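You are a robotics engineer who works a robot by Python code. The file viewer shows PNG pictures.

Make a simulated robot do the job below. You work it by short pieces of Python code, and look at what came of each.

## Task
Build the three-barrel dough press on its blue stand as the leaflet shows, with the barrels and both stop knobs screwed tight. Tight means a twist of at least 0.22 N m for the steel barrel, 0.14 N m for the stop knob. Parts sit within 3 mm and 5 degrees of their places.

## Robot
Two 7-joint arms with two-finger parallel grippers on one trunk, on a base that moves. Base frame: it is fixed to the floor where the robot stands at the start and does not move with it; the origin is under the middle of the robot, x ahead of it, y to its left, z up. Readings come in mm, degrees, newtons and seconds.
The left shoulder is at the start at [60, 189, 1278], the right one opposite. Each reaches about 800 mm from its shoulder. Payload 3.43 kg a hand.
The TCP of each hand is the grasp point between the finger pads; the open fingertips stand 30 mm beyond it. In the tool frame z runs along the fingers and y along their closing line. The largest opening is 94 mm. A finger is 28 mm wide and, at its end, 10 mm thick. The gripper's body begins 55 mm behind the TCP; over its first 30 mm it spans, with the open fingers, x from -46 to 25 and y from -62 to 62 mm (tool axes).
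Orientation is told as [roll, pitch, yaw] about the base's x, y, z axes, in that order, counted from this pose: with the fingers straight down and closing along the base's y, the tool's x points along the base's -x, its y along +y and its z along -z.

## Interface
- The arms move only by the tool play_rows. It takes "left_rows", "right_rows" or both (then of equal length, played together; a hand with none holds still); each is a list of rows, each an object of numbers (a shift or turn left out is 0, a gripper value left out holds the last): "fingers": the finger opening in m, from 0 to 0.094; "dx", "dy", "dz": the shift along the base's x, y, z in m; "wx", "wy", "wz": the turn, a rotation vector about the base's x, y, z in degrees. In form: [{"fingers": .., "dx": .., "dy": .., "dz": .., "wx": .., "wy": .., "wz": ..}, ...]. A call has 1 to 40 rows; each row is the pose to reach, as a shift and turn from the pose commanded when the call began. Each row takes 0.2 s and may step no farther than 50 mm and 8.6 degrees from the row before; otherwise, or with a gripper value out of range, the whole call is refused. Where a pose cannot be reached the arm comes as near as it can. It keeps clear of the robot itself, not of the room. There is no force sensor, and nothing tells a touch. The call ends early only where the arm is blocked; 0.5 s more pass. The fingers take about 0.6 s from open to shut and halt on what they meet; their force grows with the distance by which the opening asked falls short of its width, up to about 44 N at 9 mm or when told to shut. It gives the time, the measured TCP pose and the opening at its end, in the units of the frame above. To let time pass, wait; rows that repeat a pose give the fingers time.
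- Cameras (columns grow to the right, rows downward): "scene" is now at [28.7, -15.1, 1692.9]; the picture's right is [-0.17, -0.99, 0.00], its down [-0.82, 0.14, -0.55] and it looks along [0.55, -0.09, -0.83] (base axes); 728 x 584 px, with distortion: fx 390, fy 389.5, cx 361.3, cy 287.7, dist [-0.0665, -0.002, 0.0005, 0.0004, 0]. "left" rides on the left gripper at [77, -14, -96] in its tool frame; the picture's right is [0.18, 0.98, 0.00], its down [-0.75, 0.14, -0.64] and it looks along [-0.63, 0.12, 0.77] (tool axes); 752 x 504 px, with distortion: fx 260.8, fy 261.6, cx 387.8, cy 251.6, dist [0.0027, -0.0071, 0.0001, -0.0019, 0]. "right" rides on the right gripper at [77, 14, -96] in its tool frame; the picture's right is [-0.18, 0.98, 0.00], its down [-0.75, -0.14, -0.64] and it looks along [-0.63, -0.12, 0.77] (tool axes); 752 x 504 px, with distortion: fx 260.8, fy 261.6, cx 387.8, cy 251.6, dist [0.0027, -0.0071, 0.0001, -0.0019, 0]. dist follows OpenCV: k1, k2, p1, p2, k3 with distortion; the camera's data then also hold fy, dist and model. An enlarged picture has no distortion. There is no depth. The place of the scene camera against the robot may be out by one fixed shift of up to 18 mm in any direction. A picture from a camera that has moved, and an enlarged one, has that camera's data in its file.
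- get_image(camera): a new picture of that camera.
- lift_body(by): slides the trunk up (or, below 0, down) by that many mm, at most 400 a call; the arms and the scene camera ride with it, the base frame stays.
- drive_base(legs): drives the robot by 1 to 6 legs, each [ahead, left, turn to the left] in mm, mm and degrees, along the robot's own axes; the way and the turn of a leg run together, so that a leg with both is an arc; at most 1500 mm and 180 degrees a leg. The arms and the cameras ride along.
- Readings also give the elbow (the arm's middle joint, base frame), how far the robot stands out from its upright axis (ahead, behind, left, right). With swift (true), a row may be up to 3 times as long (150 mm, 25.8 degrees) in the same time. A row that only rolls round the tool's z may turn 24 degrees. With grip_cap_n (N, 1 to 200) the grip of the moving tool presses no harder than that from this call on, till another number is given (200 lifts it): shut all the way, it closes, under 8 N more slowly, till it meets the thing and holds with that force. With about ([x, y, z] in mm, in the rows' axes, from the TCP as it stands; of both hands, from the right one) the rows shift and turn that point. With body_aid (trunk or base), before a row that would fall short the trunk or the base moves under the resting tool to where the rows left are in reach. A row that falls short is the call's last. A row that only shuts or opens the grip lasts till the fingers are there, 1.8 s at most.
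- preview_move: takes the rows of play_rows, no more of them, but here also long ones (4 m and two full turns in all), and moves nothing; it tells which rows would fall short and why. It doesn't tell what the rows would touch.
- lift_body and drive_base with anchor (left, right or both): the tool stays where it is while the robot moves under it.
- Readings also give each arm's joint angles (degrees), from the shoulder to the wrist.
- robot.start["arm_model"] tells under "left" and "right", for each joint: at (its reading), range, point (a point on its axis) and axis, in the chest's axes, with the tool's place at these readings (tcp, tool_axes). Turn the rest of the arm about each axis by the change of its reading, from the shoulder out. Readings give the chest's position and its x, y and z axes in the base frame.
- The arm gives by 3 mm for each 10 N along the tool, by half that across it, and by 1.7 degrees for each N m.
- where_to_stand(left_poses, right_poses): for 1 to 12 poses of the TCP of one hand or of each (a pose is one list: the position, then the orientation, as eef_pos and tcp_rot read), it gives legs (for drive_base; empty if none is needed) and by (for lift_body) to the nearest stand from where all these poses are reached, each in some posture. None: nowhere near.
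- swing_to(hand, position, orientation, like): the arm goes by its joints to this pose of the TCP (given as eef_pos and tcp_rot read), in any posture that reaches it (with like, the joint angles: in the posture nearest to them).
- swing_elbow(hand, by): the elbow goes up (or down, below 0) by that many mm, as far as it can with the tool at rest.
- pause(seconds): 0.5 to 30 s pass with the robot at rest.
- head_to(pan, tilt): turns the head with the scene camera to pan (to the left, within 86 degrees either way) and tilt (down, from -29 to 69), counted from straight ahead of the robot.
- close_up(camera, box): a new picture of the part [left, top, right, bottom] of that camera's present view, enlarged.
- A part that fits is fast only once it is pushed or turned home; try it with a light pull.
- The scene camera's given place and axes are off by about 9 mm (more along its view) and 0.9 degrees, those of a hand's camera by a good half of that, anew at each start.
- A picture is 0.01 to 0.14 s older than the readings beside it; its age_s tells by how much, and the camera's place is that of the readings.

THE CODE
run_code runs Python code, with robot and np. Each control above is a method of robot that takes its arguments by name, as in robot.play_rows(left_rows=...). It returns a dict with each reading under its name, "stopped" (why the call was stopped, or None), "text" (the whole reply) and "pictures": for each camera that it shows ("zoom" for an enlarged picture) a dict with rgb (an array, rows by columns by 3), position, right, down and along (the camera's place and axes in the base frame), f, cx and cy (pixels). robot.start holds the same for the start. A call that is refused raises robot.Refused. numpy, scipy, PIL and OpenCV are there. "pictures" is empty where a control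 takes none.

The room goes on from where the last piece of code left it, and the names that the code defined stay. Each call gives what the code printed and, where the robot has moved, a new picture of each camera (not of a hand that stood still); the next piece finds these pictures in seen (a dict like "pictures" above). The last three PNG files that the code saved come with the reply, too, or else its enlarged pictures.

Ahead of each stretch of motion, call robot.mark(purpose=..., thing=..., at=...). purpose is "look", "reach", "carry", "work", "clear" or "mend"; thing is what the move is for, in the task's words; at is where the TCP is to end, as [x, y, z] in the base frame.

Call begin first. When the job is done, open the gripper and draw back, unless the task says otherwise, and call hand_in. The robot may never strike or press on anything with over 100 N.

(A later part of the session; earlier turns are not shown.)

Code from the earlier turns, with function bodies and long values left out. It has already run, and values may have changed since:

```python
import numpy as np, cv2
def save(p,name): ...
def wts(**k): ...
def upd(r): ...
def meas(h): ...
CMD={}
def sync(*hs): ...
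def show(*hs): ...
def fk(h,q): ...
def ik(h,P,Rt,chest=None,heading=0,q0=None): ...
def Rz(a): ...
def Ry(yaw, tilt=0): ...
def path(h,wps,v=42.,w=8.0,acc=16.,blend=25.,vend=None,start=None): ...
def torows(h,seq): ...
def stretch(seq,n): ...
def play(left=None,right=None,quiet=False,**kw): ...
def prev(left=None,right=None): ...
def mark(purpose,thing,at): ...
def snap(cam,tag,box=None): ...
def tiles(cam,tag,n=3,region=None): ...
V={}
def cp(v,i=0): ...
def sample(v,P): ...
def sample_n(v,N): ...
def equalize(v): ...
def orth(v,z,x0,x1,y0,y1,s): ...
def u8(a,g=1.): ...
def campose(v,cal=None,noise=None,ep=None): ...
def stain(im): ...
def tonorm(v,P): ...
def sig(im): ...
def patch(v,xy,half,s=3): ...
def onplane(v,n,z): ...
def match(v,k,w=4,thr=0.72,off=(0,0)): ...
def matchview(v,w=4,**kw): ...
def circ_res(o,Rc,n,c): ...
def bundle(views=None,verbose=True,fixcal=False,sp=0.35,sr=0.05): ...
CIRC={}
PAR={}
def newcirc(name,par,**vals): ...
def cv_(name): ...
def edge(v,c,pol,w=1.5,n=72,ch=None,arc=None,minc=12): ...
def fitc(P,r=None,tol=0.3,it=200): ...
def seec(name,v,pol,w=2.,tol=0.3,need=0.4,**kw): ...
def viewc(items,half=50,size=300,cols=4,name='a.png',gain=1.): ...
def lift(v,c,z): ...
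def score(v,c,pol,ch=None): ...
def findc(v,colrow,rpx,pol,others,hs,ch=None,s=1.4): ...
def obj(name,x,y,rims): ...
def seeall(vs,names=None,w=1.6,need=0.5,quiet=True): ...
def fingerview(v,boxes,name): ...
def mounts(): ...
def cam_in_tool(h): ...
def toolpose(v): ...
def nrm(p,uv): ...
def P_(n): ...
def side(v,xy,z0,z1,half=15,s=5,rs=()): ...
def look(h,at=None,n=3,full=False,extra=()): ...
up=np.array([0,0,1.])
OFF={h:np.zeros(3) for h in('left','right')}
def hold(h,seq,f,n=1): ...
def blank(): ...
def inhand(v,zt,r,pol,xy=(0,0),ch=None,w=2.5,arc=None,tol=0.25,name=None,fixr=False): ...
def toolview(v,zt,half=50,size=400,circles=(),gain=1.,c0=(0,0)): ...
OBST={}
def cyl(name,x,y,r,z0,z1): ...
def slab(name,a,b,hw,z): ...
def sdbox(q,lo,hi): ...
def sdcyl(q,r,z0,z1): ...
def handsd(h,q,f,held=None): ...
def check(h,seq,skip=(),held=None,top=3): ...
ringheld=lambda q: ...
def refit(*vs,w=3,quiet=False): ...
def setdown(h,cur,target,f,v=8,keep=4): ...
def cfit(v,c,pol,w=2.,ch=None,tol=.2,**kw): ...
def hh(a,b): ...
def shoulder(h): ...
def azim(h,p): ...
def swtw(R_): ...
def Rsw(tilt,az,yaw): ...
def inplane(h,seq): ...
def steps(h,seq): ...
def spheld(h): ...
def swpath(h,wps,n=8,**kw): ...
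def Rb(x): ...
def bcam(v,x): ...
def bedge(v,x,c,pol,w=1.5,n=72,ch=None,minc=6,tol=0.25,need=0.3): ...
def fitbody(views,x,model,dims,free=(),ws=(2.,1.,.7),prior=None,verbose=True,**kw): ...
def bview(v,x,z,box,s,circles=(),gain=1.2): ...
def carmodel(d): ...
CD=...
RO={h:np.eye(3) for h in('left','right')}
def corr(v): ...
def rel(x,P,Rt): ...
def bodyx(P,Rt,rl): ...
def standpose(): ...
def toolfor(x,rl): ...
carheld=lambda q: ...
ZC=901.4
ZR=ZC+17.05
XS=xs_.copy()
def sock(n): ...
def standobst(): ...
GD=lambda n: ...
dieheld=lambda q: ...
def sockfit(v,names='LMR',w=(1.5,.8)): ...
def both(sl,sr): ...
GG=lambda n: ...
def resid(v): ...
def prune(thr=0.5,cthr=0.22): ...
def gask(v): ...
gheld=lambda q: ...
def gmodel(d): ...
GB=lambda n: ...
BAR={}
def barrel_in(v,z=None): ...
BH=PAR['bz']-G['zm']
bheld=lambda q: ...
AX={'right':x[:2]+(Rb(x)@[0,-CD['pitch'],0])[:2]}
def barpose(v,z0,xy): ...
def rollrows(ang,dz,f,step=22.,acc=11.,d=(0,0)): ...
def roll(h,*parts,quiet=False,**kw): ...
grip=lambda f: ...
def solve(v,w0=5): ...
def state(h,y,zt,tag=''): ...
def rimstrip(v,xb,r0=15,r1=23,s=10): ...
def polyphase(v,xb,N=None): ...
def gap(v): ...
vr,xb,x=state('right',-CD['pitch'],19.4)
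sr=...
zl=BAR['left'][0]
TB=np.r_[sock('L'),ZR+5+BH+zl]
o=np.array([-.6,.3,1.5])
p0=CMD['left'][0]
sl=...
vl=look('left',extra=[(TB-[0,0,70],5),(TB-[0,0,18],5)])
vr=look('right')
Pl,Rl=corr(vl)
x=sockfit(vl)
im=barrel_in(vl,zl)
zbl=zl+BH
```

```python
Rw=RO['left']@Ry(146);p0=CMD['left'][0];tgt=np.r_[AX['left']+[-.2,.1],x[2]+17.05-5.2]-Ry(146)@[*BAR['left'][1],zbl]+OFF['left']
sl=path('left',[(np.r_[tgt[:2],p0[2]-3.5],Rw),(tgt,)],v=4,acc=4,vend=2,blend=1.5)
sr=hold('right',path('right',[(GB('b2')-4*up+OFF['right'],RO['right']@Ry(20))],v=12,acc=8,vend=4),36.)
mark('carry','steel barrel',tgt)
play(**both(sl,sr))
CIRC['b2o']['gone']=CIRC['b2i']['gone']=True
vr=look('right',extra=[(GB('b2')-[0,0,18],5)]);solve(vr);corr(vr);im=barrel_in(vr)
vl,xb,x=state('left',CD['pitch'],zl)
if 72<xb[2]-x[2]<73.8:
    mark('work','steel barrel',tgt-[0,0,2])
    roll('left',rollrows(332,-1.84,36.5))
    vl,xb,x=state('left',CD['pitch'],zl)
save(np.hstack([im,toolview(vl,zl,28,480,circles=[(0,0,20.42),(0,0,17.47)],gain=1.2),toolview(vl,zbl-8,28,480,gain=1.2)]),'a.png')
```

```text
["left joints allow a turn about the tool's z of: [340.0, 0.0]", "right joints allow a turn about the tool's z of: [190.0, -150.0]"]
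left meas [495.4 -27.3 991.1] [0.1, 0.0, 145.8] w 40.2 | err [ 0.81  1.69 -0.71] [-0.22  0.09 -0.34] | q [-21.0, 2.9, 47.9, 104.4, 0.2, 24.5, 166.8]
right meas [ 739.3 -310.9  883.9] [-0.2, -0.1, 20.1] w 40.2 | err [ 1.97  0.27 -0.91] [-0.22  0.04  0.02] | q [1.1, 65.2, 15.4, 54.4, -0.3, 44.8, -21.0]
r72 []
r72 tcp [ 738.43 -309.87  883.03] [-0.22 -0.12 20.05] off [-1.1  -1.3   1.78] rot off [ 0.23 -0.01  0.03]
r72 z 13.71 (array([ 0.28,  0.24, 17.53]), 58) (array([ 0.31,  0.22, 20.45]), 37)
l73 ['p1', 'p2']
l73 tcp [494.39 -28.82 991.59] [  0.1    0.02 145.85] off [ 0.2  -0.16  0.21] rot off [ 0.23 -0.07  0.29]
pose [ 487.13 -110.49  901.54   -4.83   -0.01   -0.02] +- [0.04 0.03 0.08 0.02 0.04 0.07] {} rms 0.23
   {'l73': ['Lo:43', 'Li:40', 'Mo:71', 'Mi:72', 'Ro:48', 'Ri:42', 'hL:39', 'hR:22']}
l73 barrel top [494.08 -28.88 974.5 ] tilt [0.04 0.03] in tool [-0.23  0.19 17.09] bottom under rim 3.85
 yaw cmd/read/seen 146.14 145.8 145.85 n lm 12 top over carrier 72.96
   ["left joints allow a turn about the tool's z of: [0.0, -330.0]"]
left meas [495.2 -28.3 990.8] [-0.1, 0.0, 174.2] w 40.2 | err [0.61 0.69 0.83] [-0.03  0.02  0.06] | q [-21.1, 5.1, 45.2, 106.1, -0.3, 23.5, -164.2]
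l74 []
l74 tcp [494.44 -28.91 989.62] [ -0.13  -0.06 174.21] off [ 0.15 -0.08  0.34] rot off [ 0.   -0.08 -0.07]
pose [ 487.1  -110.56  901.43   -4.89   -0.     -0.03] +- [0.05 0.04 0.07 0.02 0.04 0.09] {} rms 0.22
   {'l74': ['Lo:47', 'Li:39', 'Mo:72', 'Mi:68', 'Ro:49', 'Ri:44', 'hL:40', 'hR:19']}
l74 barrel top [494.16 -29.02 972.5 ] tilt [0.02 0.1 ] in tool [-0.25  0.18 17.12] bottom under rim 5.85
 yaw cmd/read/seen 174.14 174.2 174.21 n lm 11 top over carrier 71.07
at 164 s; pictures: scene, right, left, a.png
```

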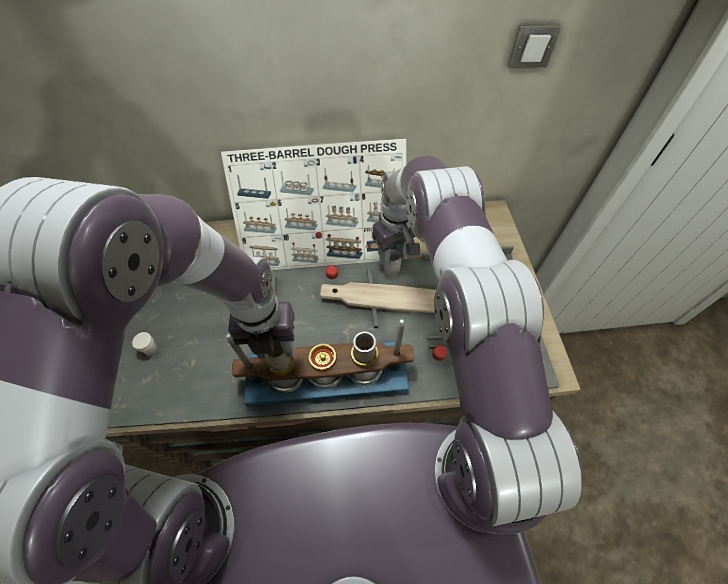

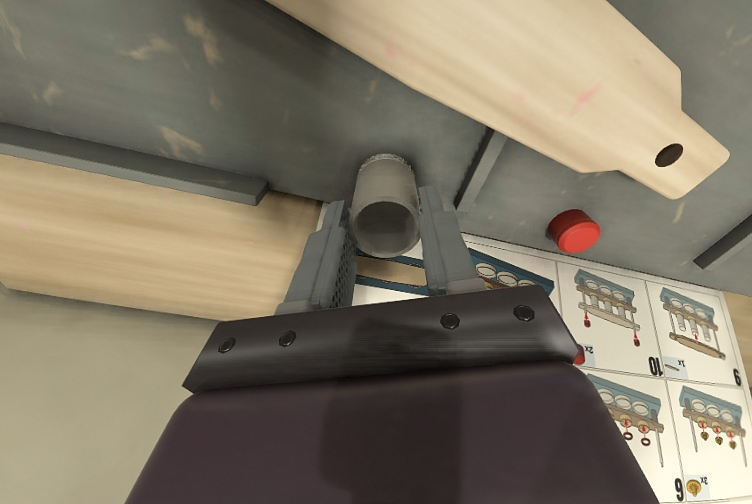

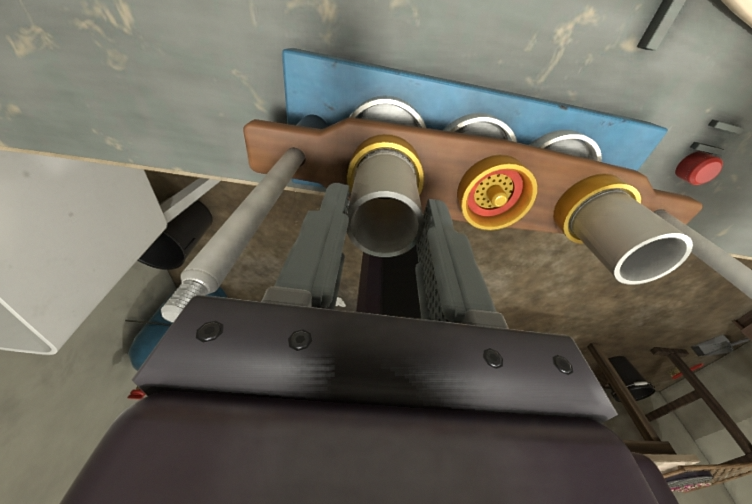

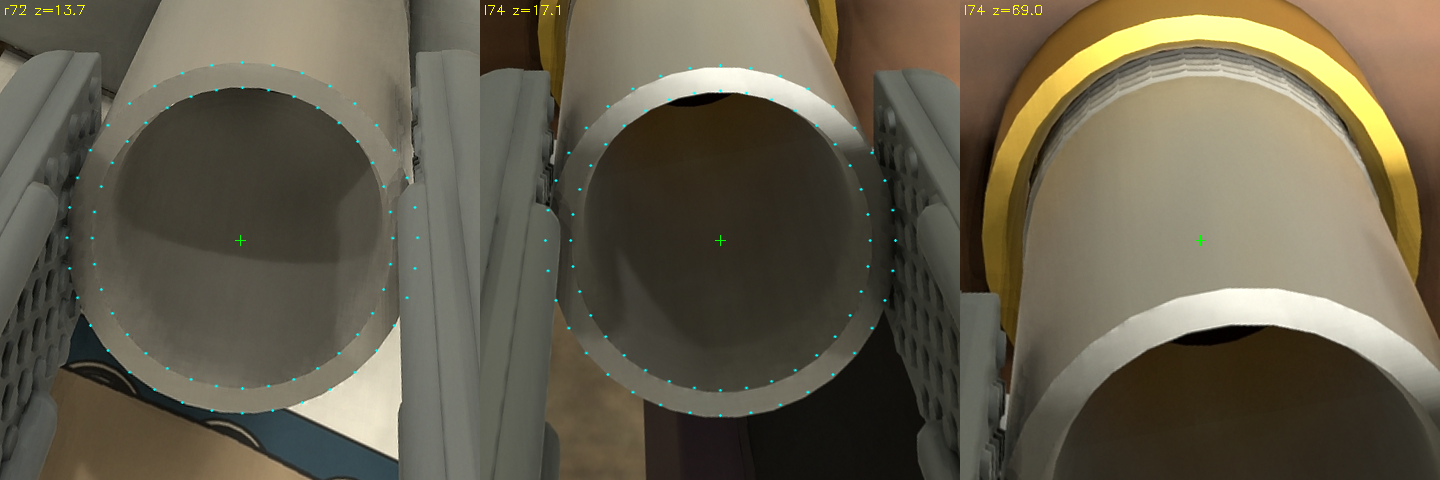

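```python
mark('work','steel barrel',CMD['left'][0])
roll('left',grip(47.),rollrows(-332,2.4,47.,step=23.5,acc=14),grip(36.5),rollrows(332,-1.84,36.5))
roll('left',grip(47.),rollrows(-332,1.0,47.,step=23.5,acc=14),grip(36.5),rollrows(332,-1.84,36.5))
vl,xb,x=state('left',CD['pitch'],19.2);print(polyphase(vl,xb,32));blank()
```

```text
["left joints allow a turn about the tool's z of: [0.0, -330.0]"]
left meas [495.6 -28.8 990.7] [-0.1, -0.1, 173.7] w 40.4 | err [1.01 0.19 0.17] [-0.02  0.12 -0.44] | q [-21.2, 7.5, 41.6, 108.2, -0.3, 22.8, -164.5]
   ["left joints allow a turn about the tool's z of: [0.0, -330.0]"]
left meas [495.1 -28.9 988.5] [0.0, 0.1, 173.8] w 40.6 | err [ 0.51  0.09 -1.19] [-0.14 -0.07 -0.34] | q [-21.3, 8.9, 39.5, 109.9, -0.6, 21.5, -164.3]
l75 []
l75 tcp [494.81 -28.9  988.82] [ -0.12   0.07 174.48] off [-0.22 -0.09  0.86] rot off [ 0.02  0.05 -0.34]
pose [ 487.32 -110.55  901.44   -4.95   -0.01   -0.01] +- [0.04 0.04 0.07 0.02 0.04 0.06] {} rms 0.19
   {'l75': ['Lo:43', 'Li:38', 'Mo:72', 'Mi:67', 'Ro:49', 'Ri:43', 'hL:41', 'hR:19']}
l75 barrel top [494.48 -29.   968.84] tilt [0.01 0.08] in tool [-0.34  0.18 19.98] bottom under rim 9.51
 yaw cmd/read/seen 174.14 173.8 174.48 n lm 11 top over carrier 67.4
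[(32, np.float64(0.034), np.float64(-1.9)), (32, np.float64(0.032), np.float64(-2.07))]
at 180 s; pictures: scene, z.png
```

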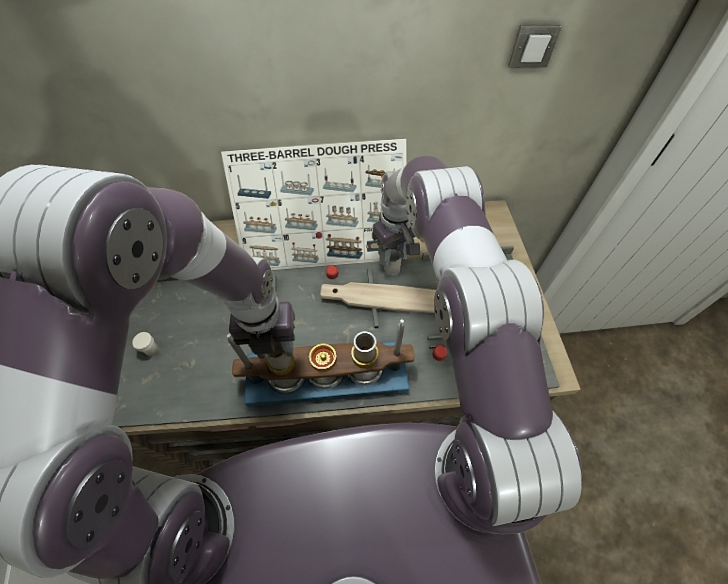

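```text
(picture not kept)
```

```python
mark('work','steel barrel',CMD['left'][0])
roll('left',grip(47.),rollrows(-130,0.,47.,step=23.5,acc=14),grip(28.),rollrows(108,-0.5,28.,step=12,acc=4),grip_cap_n=28)
vl,xb,x=state('left',CD['pitch'],20);print(polyphase(vl,xb,32));blank()
```

```text
["left joints allow a turn about the tool's z of: [30.0, -310.0]"]
left meas [495.1 -29.5 988.3] [-0.4, -0.2, -163.8] w 39.8 | err [ 0.51 -0.51 -0.89] [0.2  0.33 0.06] | q [-21.2, 8.8, 39.2, 109.7, -0.4, 22.6, -141.9]
l76 ['tL']
drop l0 g1o;l76 tcp [494.6  -29.08 988.36] [  -0.35   -0.25 -163.21] off [-0.01  0.09  0.82] rot off [-0.14 -0.37 -0.65]
pose [ 487.69 -110.5   901.74   -5.05    0.      0.02] +- [0.05 0.04 0.08 0.02 0.04 0.08] {} rms 0.22
   {'l76': ['Lo:43', 'Li:42', 'Mo:48', 'Mi:49', 'Ro:49', 'Ri:45', 'hL:44']}
l76 barrel top [495.19 -29.   968.75] tilt [0.01 0.29] in tool [ 0.68  0.22 19.61] bottom under rim 9.6
 yaw cmd/read/seen -163.86 -163.8 -163.21 n lm 16 top over carrier 67.0
[(32, np.float64(0.034), np.float64(-2.55)), (32, np.float64(0.038), np.float64(-2.81))]
at 186 s; pictures: scene, left, z.png
```

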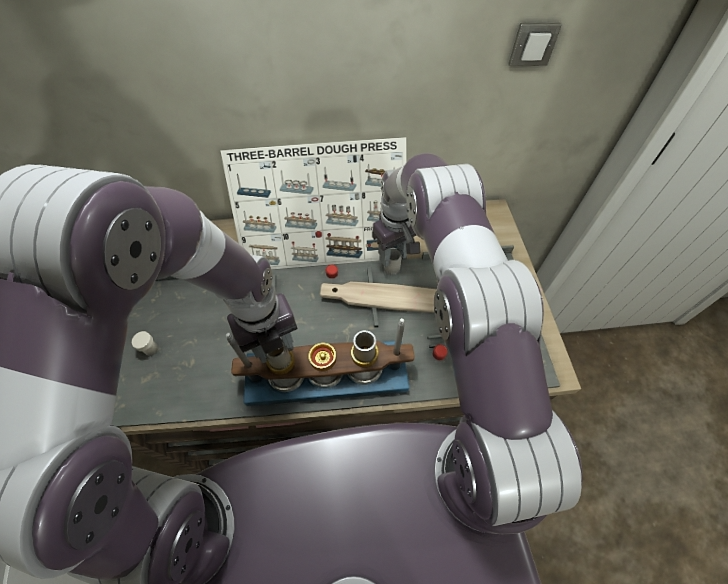

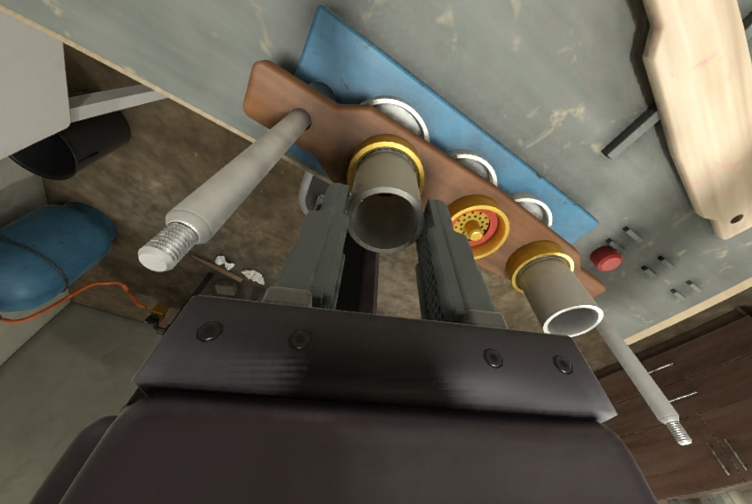

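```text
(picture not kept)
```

```python
mark('work','steel barrel',CMD['left'][0])
roll('left',[(a,np.zeros(3),28.) for a in(0.0,1.5,3,4)],grip_cap_n=38)
vl,xb,x=state('left',CD['pitch'],19.7);ph=polyphase(vl,xb,32);print(ph)
if abs(ph[0][2]+ph[1][2]+5.36)<3:
    mark('clear','steel barrel',CMD['left'][0])
    roll('left',grip(48.),grip_cap_n=200)
    vl,xb,x=state('left',CD['pitch'],19.7);print(polyphase(vl,xb,32))
blank()
```

```text
["left joints allow a turn about the tool's z of: [20.0, -310.0]"]
left meas [494.9 -29.4 988.3] [-0.2, 0.0, -166.8] w 39.6 | err [ 0.31 -0.41 -0.89] [0.06 0.07 1.06] | q [-21.2, 8.6, 39.3, 109.9, -0.5, 22.2, -145.1]
l77 ['tL']
l77 tcp [494.24 -28.9  988.05] [  -0.23   -0.02 -166.63] off [ 0.35 -0.09  1.14] rot off [-0.09 -0.1  -1.23]
pose [ 487.38 -110.46  901.49   -5.07   -0.     -0.  ] +- [0.04 0.04 0.07 0.02 0.04 0.05] {} rms 0.18
   {'l77': ['Lo:45', 'Li:39', 'Mo:51', 'Mi:48', 'Ro:49', 'Ri:44', 'hL:44']}
l77 barrel top [494.71 -28.92 968.42] tilt [0.01 0.13] in tool [ 0.46  0.22 19.62] bottom under rim 9.93
 yaw cmd/read/seen -167.86 -166.8 -166.63 n lm 15 top over carrier 66.93
[(32, np.float64(0.034), np.float64(-4.08)), (32, np.float64(0.044), np.float64(-4.13))]
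   ["left joints allow a turn about the tool's z of: [20.0, -310.0]"]
left meas [495.  -29.6 988.7] [-0.3, -0.2, -168.0] w 47.6 | err [ 0.41 -0.61 -0.49] [ 0.12  0.29 -0.14] | q [-21.2, 8.6, 39.3, 109.9, -0.5, 22.3, -146.1]
l78 ['tL']
l78 tcp [494.53 -29.1  988.5 ] [  -0.25   -0.09 -167.88] off [0.06 0.11 0.68] rot off [-0.09 -0.17  0.02]
pose [ 487.35 -110.49  901.51   -5.06   -0.     -0.01] +- [0.04 0.04 0.07 0.02 0.04 0.05] {} rms 0.19
   {'l78': ['Lo:44', 'Li:42', 'Mo:47', 'Mi:44', 'Ro:49', 'Ri:44', 'hL:43']}
l78 barrel top [494.65 -28.93 968.5 ] tilt [0.02 0.03] in tool [ 0.19 -0.06 20.01] bottom under rim 9.85
 yaw cmd/read/seen -167.86 -168.0 -167.88 n lm 15 top over carrier 66.99
[(32, np.float64(0.031), np.float64(-4.83)), (32, np.float64(0.032), np.float64(-4.43))]
at 187 s; pictures: scene, left, z.png
```

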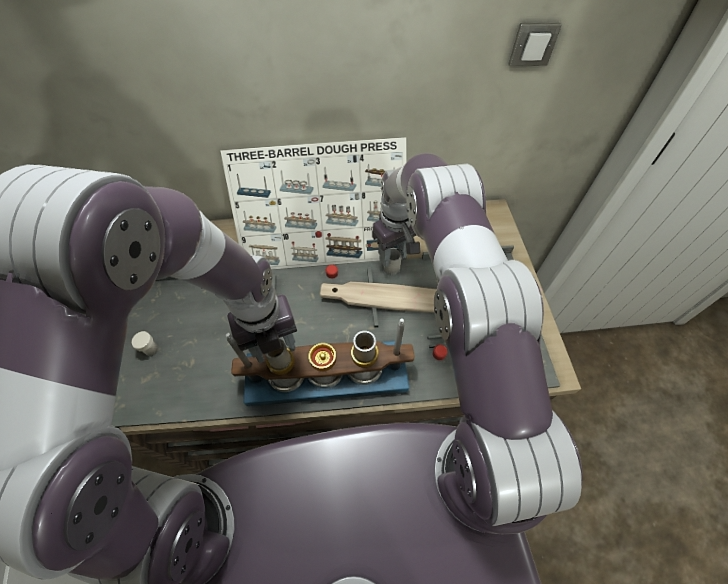

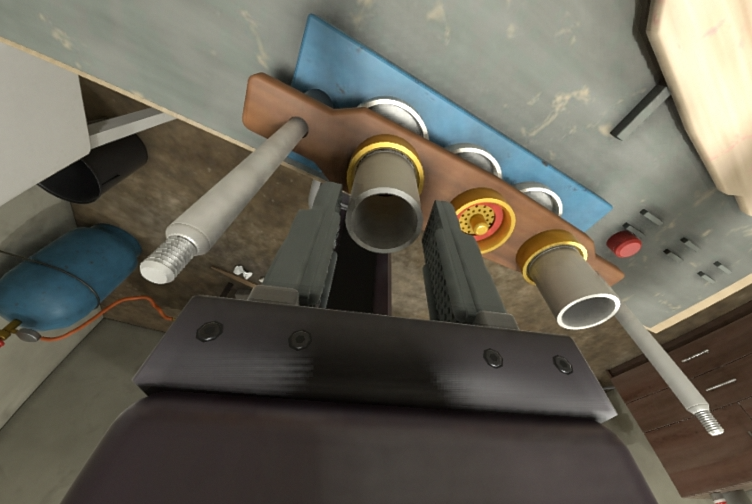

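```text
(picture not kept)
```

```python
XS[:2]=x[:2];XS[3]=x[3];standobst();OBST.pop('b2');cyl('BL',*sock('L'),20.5,ZC,968.4)
GP=lambda n:np.r_[P_(n),PAR['pz']+18]
o=OFF['left']=np.array([.2,0,1.3]);p0=CMD['left'][0]
sl=path('left',[(p0+[0,0,26],),([590,-20,1020]+o,Ry(-150),52),([610,200,990]+o,Ry(-110)),(GP('p2')+[0,-3,58]+o,Ry(-95)),(GP('p2')+[0,0,24]+o,)],blend=16,vend=6,v=44)
zr=BAR['right'][0];zbr=zr+BH;bheld=lambda q:sdcyl(q,21,zr,zbr)
TB=np.r_[sock('M'),ZR+5+zbr];o=OFF['right']=np.array([-.9,-.9,1.]);p0=CMD['right'][0]
sr=path('right',[(p0+[-3,0,45],),([660,-240,1000]+o,Ry(80)),([570,-125,1015]+o,Ry(150)),(TB+[12,0,15]+o,Ry(195)),(TB+o,Ry(199))],blend=30,vend=5,v=44,w=8.2)
check('left',sl,top=4);check('right',sr,held=bheld,top=6);hh(sl,sr);print(steps('right',sr));r=prev(left=sl,right=sr)
print(ik('right',TB,Ry(199),q0=[-35,10,40,110,0,20,-160]))
save(np.hstack([side(v,P_(n),800,875,half=26,s=8,rs=(17,21)) for v,n in(('l26','p1'),('l23','p1'),('r15','p3'))]),'a.png')
```

```text
left 16 rows; clear: [((3.5, 'tip', 0), 'BL'), ((9.3, 'body', 0), 'postL'), ((12.6, 'tip', 15), 'p2'), ((42.2, 'tip', 0), 'sockL')]
right 29 rows; clear: [((3.1, 'held', 28), 'dM'), ((5.0, 'held', 28), 'sockM'), ((5.3, 'held', 0), 'leaflet'), ((22.1, 'held', 28), 'car'), ((29.1, 'finger', 28), 'BL'), ((29.3, 'finger', 28), 'BR')]
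hands gap 181.5
(np.float64(21.9), np.float64(8.0))
29 rows: every row is in reach
(array([ -34.7 ,   12.84,   36.04,  104.25,   -0.06,   26.85, -164.39]), np.float64(1.1627484223344222e-05), np.float64(9.12106608160585e-06))
at 187 s; pictures: scene, a.png
```

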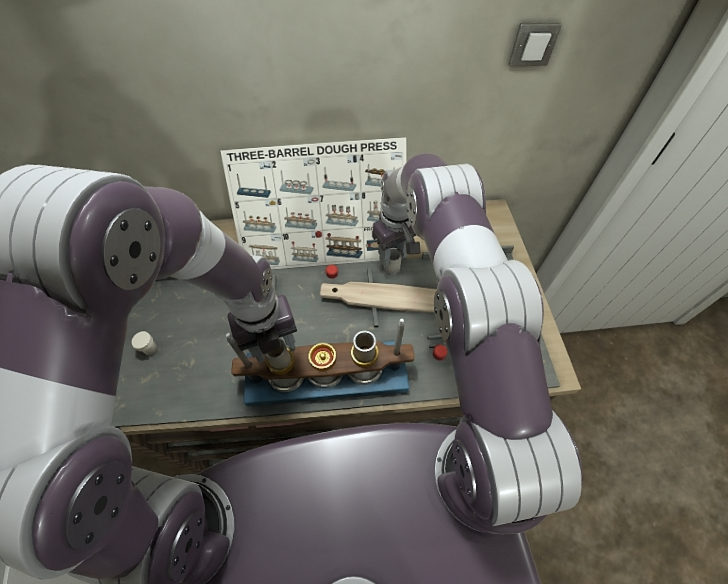

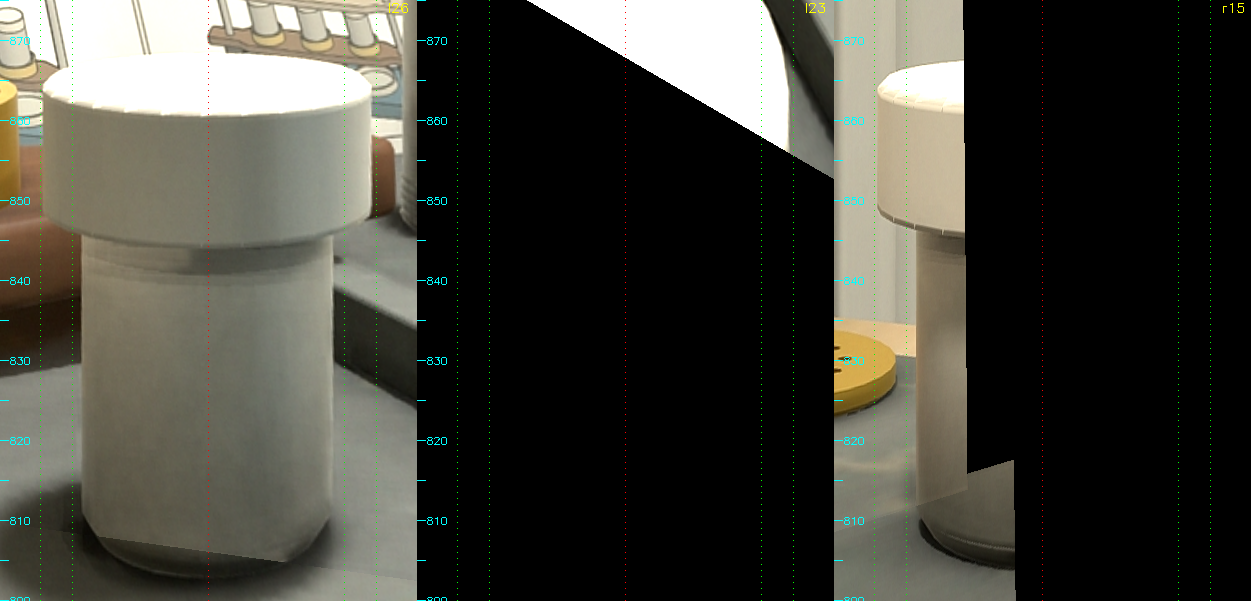

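```python
mark('carry','steel barrel',TB)
play(left=sl,right=sr)
vr=look('right',extra=[(TB-[0,0,70],5),(TB-[0,0,14],5)]);vl=look('left');solve(vl);solve(vr);Pl,Rl=corr(vl);Pr,Rr=corr(vr)
x=sockfit(vr);AX['right']=x[:2].copy();print('socket',AX['right'],x[2]+17.05,'p2',P_('p2'),PAR['pz'])
im=barrel_in(vr,zr)
print('bottom',Pr+Rr@[*BAR['right'][1],zbr])
save(np.hstack([im,toolview(vr,zbr,28,480,circles=[(*BAR['right'][1],20.3)],gain=1.2)]),'a.png')
viewc([(vl,cv_('p2'),'',27)],cols=1,size=400,name='c.png',gain=1.0)
```

```text
["left joints allow a turn about the tool's z of: [50.0, -290.0]", "right joints allow a turn about the tool's z of: [330.0, 0.0]"]
left meas [614.6 278.2 906.4] [-0.3, 0.0, -95.1] w 52.0 | err [-0.07  0.15 -1.3 ] [ 0.03  0.3  -0.1 ] | q [26.4, 43.4, 29.6, 74.6, -0.3, 32.5, -121.1]
right meas [ 487.2 -109.3  996.5] [0.2, 0.1, -161.0] w 40.2 | err [ 0.75  2.09 -1.56] [-0.16 -0.16 -0.  ] | q [-34.7, 15.2, 31.4, 107.7, -0.2, 25.7, -164.2]
l80 ['p2']
r79 ['tR']
l80 tcp [614.35 277.69 906.18] [ -0.27  -0.   -95.13] off [0.32 0.36 1.52] rot off [-0.02 -0.27  0.13]
r79 tcp [ 486.46 -109.68  996.86] [   0.14    0.06 -161.08] off [-0.01 -1.71  1.21] rot off [0.11 0.1  0.08]
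pose [ 487.31 -110.65  901.37   -5.08    0.03   -0.03] +- [0.05 0.03 0.08 0.02 0.04 0.11] {} rms 0.26
   {'r79': ['Lo:47', 'Li:45', 'Mo:45', 'Mi:43', 'Ro:51', 'Ri:41', 'hL:46', 'hR:45']}
socket [ 487.31 -110.65] 918.4226546992439 p2 [614.43 277.97] 864.4236176773712
r79 z 13.71 (array([ 0.27,  0.16, 17.55]), 79) (array([ 0.28,  0.17, 20.47]), 76)
bottom [ 486.9  -109.89  923.24]
at 194 s; pictures: scene, right, left, a.png, c.png
```

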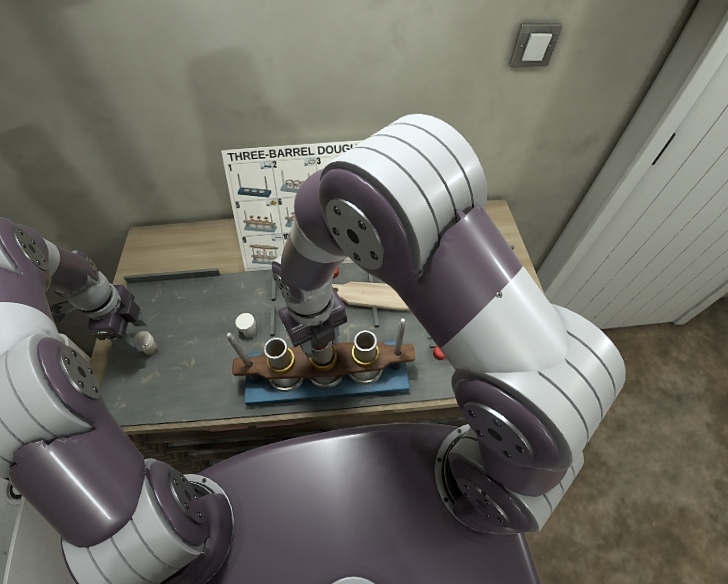

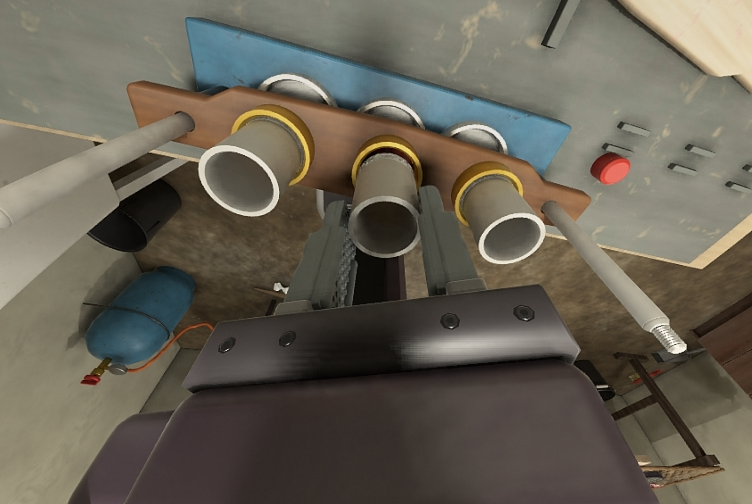

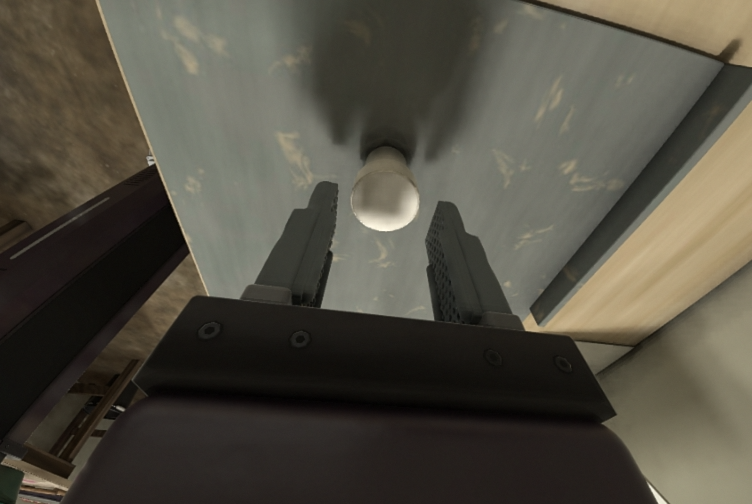

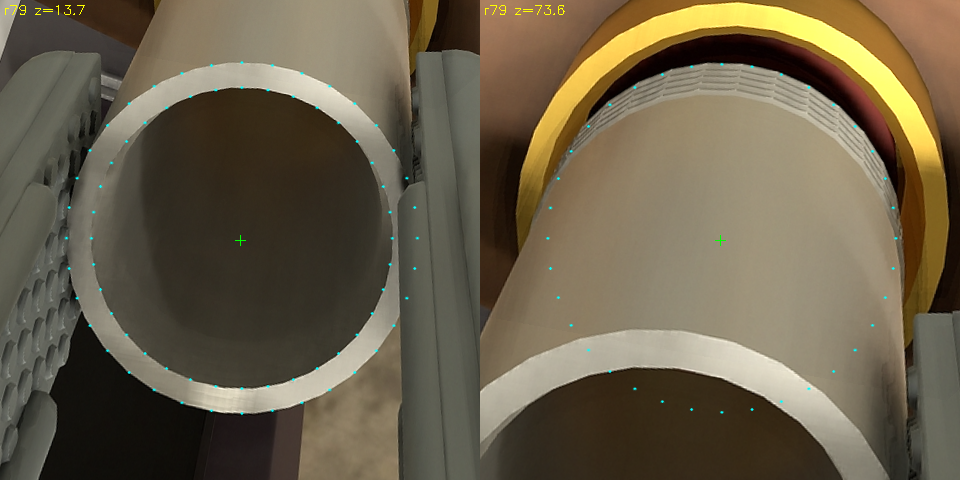

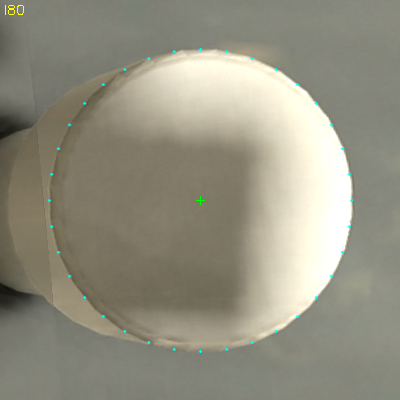

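```python
for n in('tL','tR'):
    for v in('l76','l77','l78','r79'): CIRC[n]['obs'].pop(v,None)
    CIRC[n]['gone']=True
bundle(verbose=False)
def tips(v):
    for n in('tL','tR'):
        c=cfit(v,cv_(n),-1,w=1.5,tol=.15);print(v,n,None if c is None else (c[0][:2]-P_(n),round(c[0][3],2),c[1]))
for v in('l76','l78','r79'): tips(v)
Pr,Rr=corr(vr);x=sockfit(vr);AX['right']=x[:2].copy()
Rw=RO['right']@Ry(199);p0=CMD['right'][0];tgt=np.r_[AX['right']+[0,.3],x[2]+17.05-5.2]-Ry(199)@[*BAR['right'][1],zbr]+OFF['right']
sr=path('right',[(np.r_[tgt[:2],p0[2]-3.5],Rw),(tgt,)],v=4,acc=4,vend=2,blend=1.5)
sl=hold('left',path('left',[(GP('p2')+OFF['left'],RO['left']@Ry(-95))],v=12,acc=8,vend=4),37.)
mark('carry','steel barrel',tgt)
play(**both(sl,sr))
CIRC['p2']['gone']=True
vl=look('left',extra=[(GP('p2')-[0,0,18],5)]);solve(vl);Pl,Rl=corr(vl)
PLG={}
def plunger_in(v,n=None):
    P,Rt=toolpose(v);h=V[v][0]['cam'];z=P[2]-PAR['pz'] if n else PLG[h][0]
    c=inhand(v,z,20.38,-1,w=1.5,arc=[(110,250)]);print(v,z,c,Rt.T@(np.r_[P_(n),PAR['pz']]-P) if n else '')
    if n: PLG[h]=(z,np.array([(Rt.T@(np.r_[P_(n),PAR['pz']]-P))[0],0.15]))
    return toolview(v,z,28,480,circles=[(*PLG[h][1],20.38)])
im=plunger_in(vl,'p2')
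vr,xb,x=state('right',0,zr)
if 72<xb[2]-x[2]<73.8:
    mark('work','steel barrel',tgt-[0,0,2])
    roll('right',rollrows(332,-1.84,36.))
    vr,xb,x=state('right',0,zr)
save(np.hstack([im,toolview(vr,zr,28,480,circles=[(0,0,20.42),(0,0,17.47)],gain=1.2),toolview(vr,zbr-8,28,480,gain=1.2)]),'a.png')
```

```text
l76 tL (array([ 0.3 , -0.63]), np.float64(2.98), 93)
l76 tR (array([ 0.47, -0.84]), np.float64(3.02), 36)
l78 tL (array([-0.17, -0.4 ]), np.float64(2.99), 100)
l78 tR (array([-0.24, -0.55]), np.float64(3.02), 33)
Traceback (most recent call last):
  File "code93", line 9, in <module>
    for v in('l76','l78','r79'): tips(v)
                                 ~~~~^^^
  File "code93", line 8, in tips
    c=cfit(v,cv_(n),-1,w=1.5,tol=.15);print(v,n,None if c is None else (c[0][:2]-P_(n),round(c[0][3],2),c[1]))
  File "code30", line 15, in cfit
    f,k=fitc(edge(v,c,pol,ww,ch=ch,n=120,minc=6,**kw),c[3],tol)
        ~~~~^^^^^^^^^^^^^^^^^^^^^^^^^^^^^^^^^^^^^^^^^^^^^^^^^^^
ValueError: a must be a positive integer unless no samples are taken
at 194 s; pictures: none, as the robot has not moved
```

```python
def cfit(v,c,pol,w=2.,ch=None,tol=.2,**kw):
    c=np.array(c,float)
    for ww in(w,.8):
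        E=edge(v,c,pol,ww,ch=ch,n=120,minc=6,**kw)
        if len(E)<10: return None
        f,k=fitc(E,c[3],tol)
        if f is None: return None
        c=np.r_[f[:2],c[2],f[2]]
    return c,int(k.sum())
tips('r79')
Pr,Rr=corr(vr);x=sockfit(vr);AX['right']=x[:2].copy()
Rw=RO['right']@Ry(199);p0=CMD['right'][0];tgt=np.r_[AX['right']+[0,.3],x[2]+17.05-5.2]-Ry(199)@[*BAR['right'][1],zbr]+OFF['right']
sr=path('right',[(np.r_[tgt[:2],p0[2]-3.5],Rw),(tgt,)],v=4,acc=4,vend=2,blend=1.5)
sl=hold('left',path('left',[(GP('p2')+OFF['left'],RO['left']@Ry(-95))],v=12,acc=8,vend=4),37.)
PLG={}
def plunger_in(v,n=None):
    P,Rt=toolpose(v);h=V[v][0]['cam'];z=P[2]-PAR['pz'] if n else PLG[h][0]
    c=inhand(v,z,20.38,-1,w=1.5,arc=[(110,250)]);print(v,z,c,Rt.T@(np.r_[P_(n),PAR['pz']]-P) if n else '')
    if n: PLG[h]=(z,np.array([(Rt.T@(np.r_[P_(n),PAR['pz']]-P))[0],0.15]))
    return toolview(v,z,28,480,circles=[(*PLG[h][1],20.38)])
mark('carry','steel barrel',tgt)
play(**both(sl,sr))
CIRC['p2']['gone']=True
vl=look('left',extra=[(GP('p2')-[0,0,18],5)]);solve(vl);Pl,Rl=corr(vl)
vr,xb,x=state('right',0,zr)
if 72<xb[2]-x[2]<73.8:
    mark('work','steel barrel',tgt-[0,0,2])
    roll('right',rollrows(332,-1.84,36.))
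    vr,xb,x=state('right',0,zr)
im=plunger_in(vl,'p2')
save(np.hstack([im,toolview(vr,zr,28,480,circles=[(0,0,20.42),(0,0,17.47)],gain=1.2),toolview(vr,zbr-8,28,480,gain=1.2)]),'a.png')
```

```text
r79 tL None
r79 tR (array([0.4 , 0.02]), np.float64(3.05), 51)
r79 tcp [ 486.59 -109.74  996.83] [   0.12    0.03 -161.08] off [-0.14 -1.64  1.24] rot off [0.11 0.07 0.08]
pose [ 487.4  -110.7   901.35   -5.08    0.03   -0.02] +- [0.04 0.03 0.08 0.02 0.04 0.08] {} rms 0.26
   {'r79': ['Lo:47', 'Li:45', 'Mo:45', 'Mi:43', 'Ro:51', 'Ri:41', 'hL:46', 'hR:46']}
   ["left joints allow a turn about the tool's z of: [50.0, -290.0]", "right joints allow a turn about the tool's z of: [330.0, 0.0]"]
left meas [615.5 278.9 882.1] [0.1, -0.2, -95.1] w 39.8 | err [ 0.76  0.58 -1.85] [-0.19  0.19 -0.23] | q [26.5, 46.7, 30.1, 72.7, 0.3, 30.3, -121.8]
right meas [ 488.9 -110.7  987.5] [0.2, 0.2, -161.1] w 40.1 | err [ 1.95  1.28 -0.55] [-0.23 -0.32 -0.18] | q [-34.5, 16.4, 32.1, 107.1, -0.3, 24.3, -164.2]
l81 []
l81 tcp [614.22 277.68 883.07] [  0.05  -0.14 -95.13] off [0.52 0.64 0.88] rot off [ 0.12 -0.23  0.25]
r82 []
r82 tcp [ 487.51 -110.69  987.79] [   0.14    0.05 -161.11] off [-0.56 -1.29  0.27] rot off [0.22 0.16 0.18]
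pose [ 487.78 -110.71  901.35   -5.02    0.      0.08] +- [0.06 0.03 0.07 0.02 0.03 0.15] {} rms 0.24
   {'r82': ['Lo:48', 'Li:44', 'Mo:44', 'Mi:40', 'Ro:50', 'Ri:44', 'hL:46', 'hR:46']}
r82 barrel top [ 488.18 -110.75  974.34] tilt [-0.02  0.33] in tool [ 0.6   0.24 13.45] bottom under rim 4.01
 yaw cmd/read/seen -160.92 -161.1 -161.11 n lm 11 top over carrier 72.99
   ["right joints allow a turn about the tool's z of: [0.0, -340.0]"]
right meas [ 489.  -110.   985.6] [-0.2, 0.2, -133.3] w 40.0 | err [ 2.05  1.98 -0.61] [ 0.17 -0.06 -0.37] | q [-34.2, 16.5, 32.5, 106.8, 0.8, 24.0, 166.8]
r83 []
r83 tcp [ 487.8  -110.58  986.07] [  -0.21    0.11 -132.66] off [-0.85 -1.4   0.14] rot off [-0.12 -0.01 -0.27]
pose [ 487.69 -110.7   901.49   -5.01   -0.01   -0.01] +- [0.04 0.03 0.08 0.02 0.04 0.06] {} rms 0.34
   {'r83': ['Lo:45', 'Li:44', 'Mo:40', 'Mi:41', 'Ro:24', 'Ri:22', 'hL:33', 'hR:22']}
r83 barrel top [ 487.85 -110.72  972.69] tilt [-0.02  0.12] in tool [-0.1   0.18 13.38] bottom under rim 5.66
 yaw cmd/read/seen -132.92 -133.3 -132.66 n lm 16 top over carrier 71.2
l81 18.637815155008525 (array([-0.53,  0.36, 19.62]), 27) [ 0.38  0.16 18.64]
at 199 s; pictures: scene, right, left, a.png
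```

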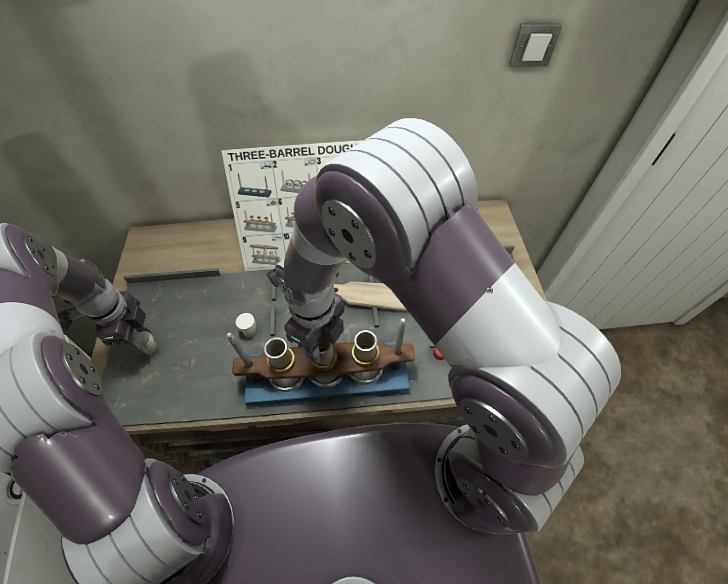

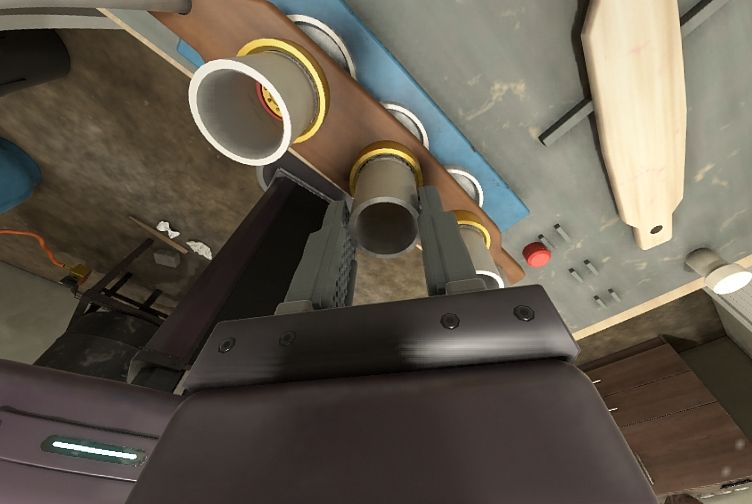

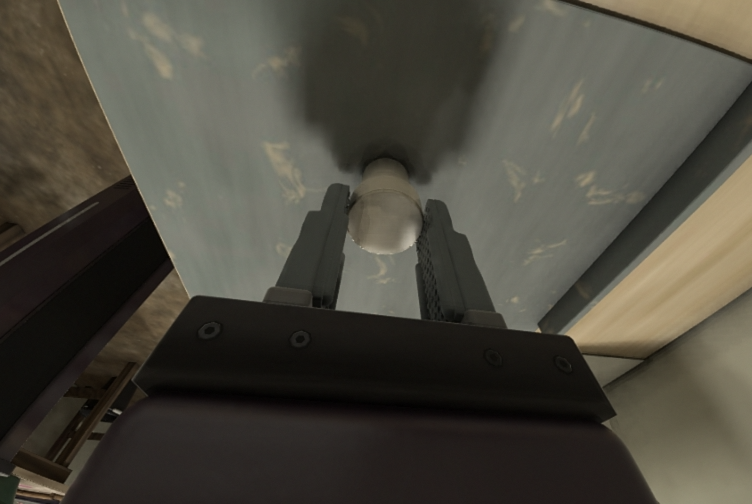

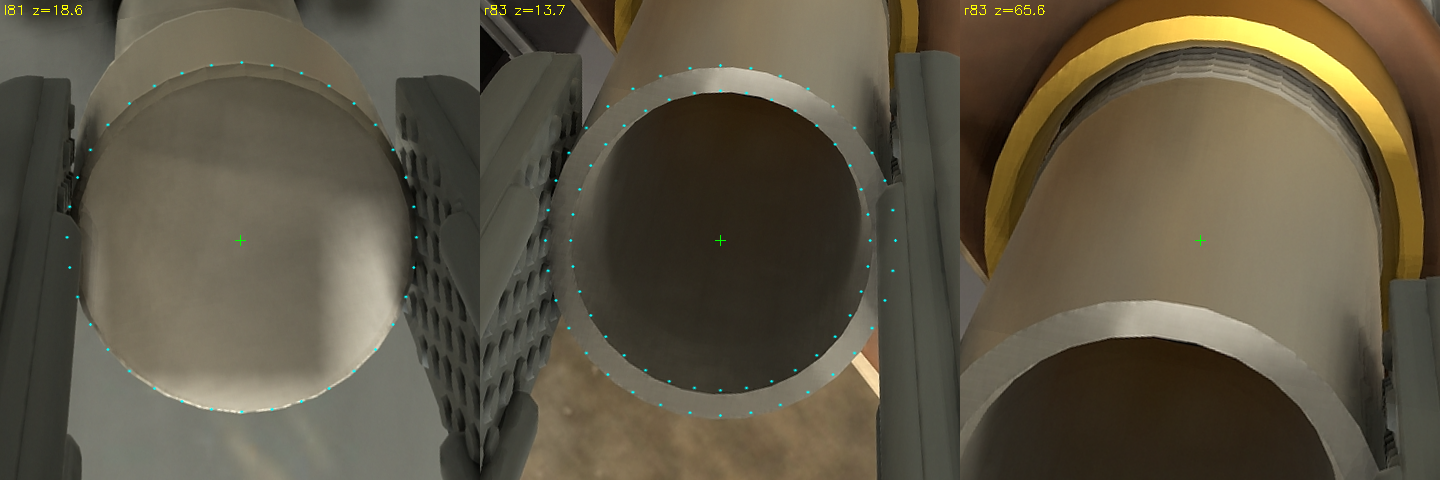

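```python
mark('work','steel barrel',CMD['right'][0]-[0,0,2])
roll('right',grip(47.),rollrows(-332,1.6,47.,step=23.5,acc=14),grip(36.),rollrows(332,-1.84,36.))
roll('right',grip(47.),rollrows(-332,0.6,47.,step=23.5,acc=14),grip(36.),rollrows(332,-1.84,36.))
vr,xb,x=state('right',0,15);print(polyphase(vr,xb,32))
if 67.1<xb[2]-x[2]<67.8:
    roll('right',grip(47.),rollrows(-140,0.,47.,step=23.5,acc=14),grip(28.),rollrows(108,-0.5,28.,step=12,acc=4),grip_cap_n=28)
    vr,xb,x=state('right',0,15);print(polyphase(vr,xb,32))
blank()
```

```text
["right joints allow a turn about the tool's z of: [0.0, -340.0]"]
right meas [ 488.8 -110.2  985. ] [0.0, 0.1, -133.3] w 40.0 | err [ 1.85  1.78 -0.97] [-0.04 -0.14 -0.38] | q [-34.4, 16.4, 32.9, 106.5, 0.2, 24.0, 167.2]
   ["right joints allow a turn about the tool's z of: [0.0, -340.0]"]
right meas [ 488.4 -110.8  982.8] [0.0, 0.4, -133.3] w 40.0 | err [ 1.45  1.18 -1.93] [ 0.18 -0.34 -0.38] | q [-34.4, 16.0, 33.7, 106.3, 0.3, 23.5, 167.3]
r84 []
r84 tcp [ 487.91 -110.63  983.82] [   0.      0.36 -132.74] off [-0.95 -1.35  0.91] rot off [-0.15  0.32 -0.18]
pose [ 487.84 -110.81  901.36   -4.98   -0.01   -0.  ] +- [0.04 0.03 0.08 0.02 0.04 0.05] {} rms 0.35
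   {'r84': ['Lo:45', 'Li:43', 'Mo:40', 'Mi:41', 'Ro:24', 'Ri:22', 'hL:35', 'hR:20']}
r84 barrel top [ 488.05 -110.82  968.89] tilt [-0.06  0.13] in tool [-0.14  0.23 14.93] bottom under rim 9.46
 yaw cmd/read/seen -132.92 -133.3 -132.74 n lm 16 top over carrier 67.53
[(32, np.float64(0.031), np.float64(-3.82)), (32, np.float64(0.041), np.float64(-4.05))]
   ["right joints allow a turn about the tool's z of: [30.0, -300.0]"]
right meas [ 488.3 -110.6  984.1] [-0.1, -0.1, -100.2] w 39.8 | err [ 1.35  1.38 -0.13] [-0.19  0.05  0.72] | q [-34.4, 16.2, 33.7, 105.8, 0.3, 24.3, 134.1]
r85 []
r85 tcp [ 487.26 -111.52  983.47] [  -0.17   -0.03 -100.16] off [-0.31 -0.46  0.77] rot off [ 0.11 -0.1  -0.77]
pose [ 487.46 -110.56  901.45   -5.07    0.      0.  ] +- [0.04 0.06 0.14 0.03 0.05 0.05] {} rms 0.34
   {'r85': ['Lo:24', 'Li:20', 'Mo:38', 'Mi:42', 'Ro:26', 'Ri:20']}
r85 barrel top [ 487.62 -110.57  968.29] tilt [-0.    0.05] in tool [ 1.    0.22 15.17] bottom under rim 10.06
 yaw cmd/read/seen -100.92 -100.2 -100.16 n lm 11 top over carrier 66.84
[(32, np.float64(0.026), np.float64(0.25)), (32, np.float64(0.035), np.float64(0.55))]
at 221 s; pictures: scene, right, z.png
```

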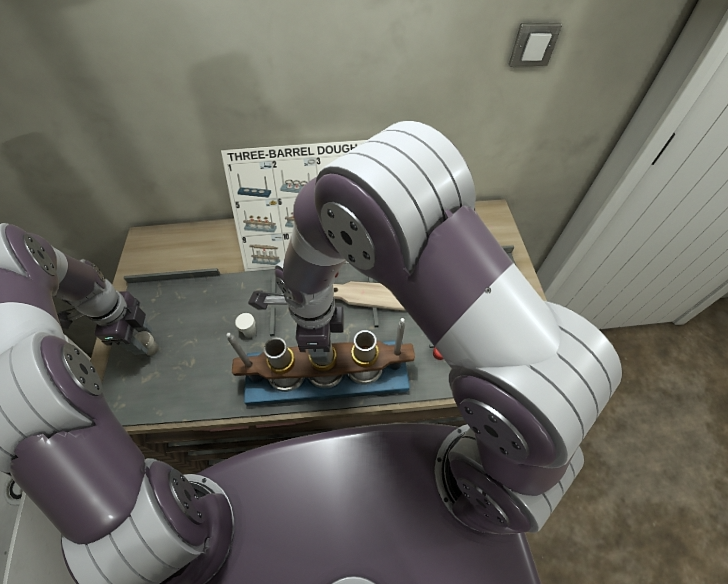

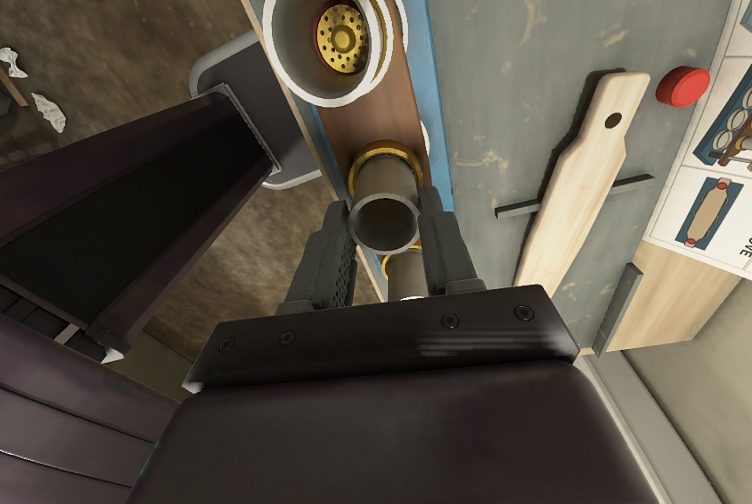

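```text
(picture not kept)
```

```python
mark('work','steel barrel',CMD['right'][0])
roll('right',[(a,np.zeros(3),28.) for a in(0.0,1.5,3,4)],grip_cap_n=36)
vr,xb,x=state('right',0,15);ph=polyphase(vr,xb,32);print(ph)
if (ph[0][2]+ph[1][2])/2>0.4-2.0:
    mark('clear','steel barrel',CMD['right'][0])
    roll('right',grip(48.),grip_cap_n=200)
    vr,xb,x=state('right',0,15);print(polyphase(vr,xb,32))
blank()
```

```text
["right joints allow a turn about the tool's z of: [30.0, -310.0]"]
right meas [ 488.6 -110.8  984.1] [-0.5, 0.2, -103.7] w 39.8 | err [ 1.65  1.18 -0.13] [0.21 0.36 1.23] | q [-34.0, 16.2, 33.8, 105.8, 1.3, 24.2, 136.4]
r86 []
r86 tcp [ 487.38 -111.99  984.52] [  -0.37    0.17 -103.07] off [-0.43  0.01 -0.28] rot off [-0.15 -0.25 -1.85]
pose [ 487.39 -110.78  902.32   -5.04    0.02    0.  ] +- [0.05 0.07 0.16 0.03 0.08 0.05] {} rms 0.42
   {'r86': ['Lo:23', 'Li:25', 'Mo:40', 'Mi:43', 'Ro:25', 'Ri:25']}
r86 barrel top [ 487.71 -110.91  969.37] tilt [0.12 0.08] in tool [ 1.08  0.17 15.15] bottom under rim 8.98
 yaw cmd/read/seen -104.92 -103.7 -103.07 n lm 11 top over carrier 67.05
[(32, np.float64(0.022), np.float64(-2.05)), (32, np.float64(0.041), np.float64(-1.77))]
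at 222 s; pictures: scene, right, z.png
```

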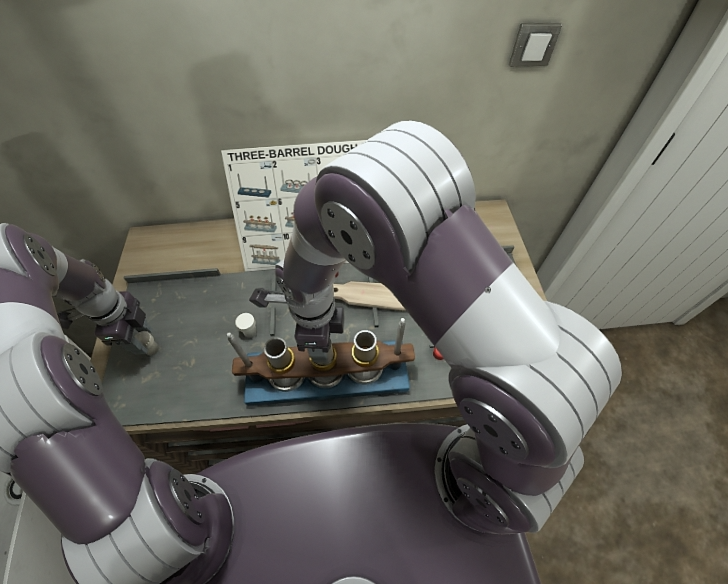

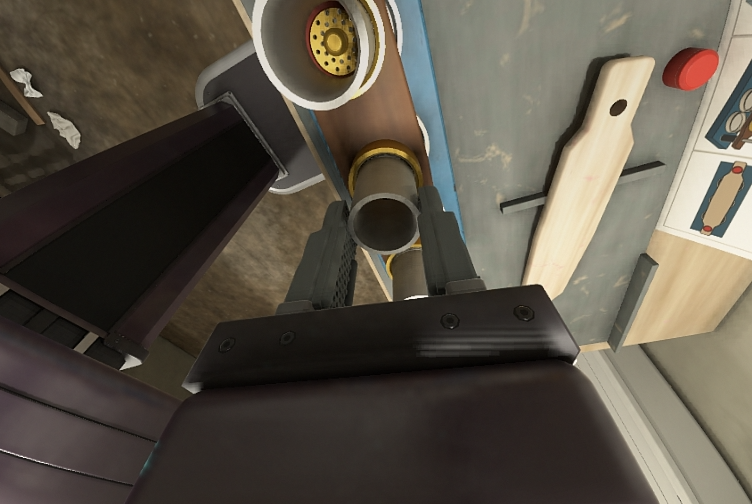

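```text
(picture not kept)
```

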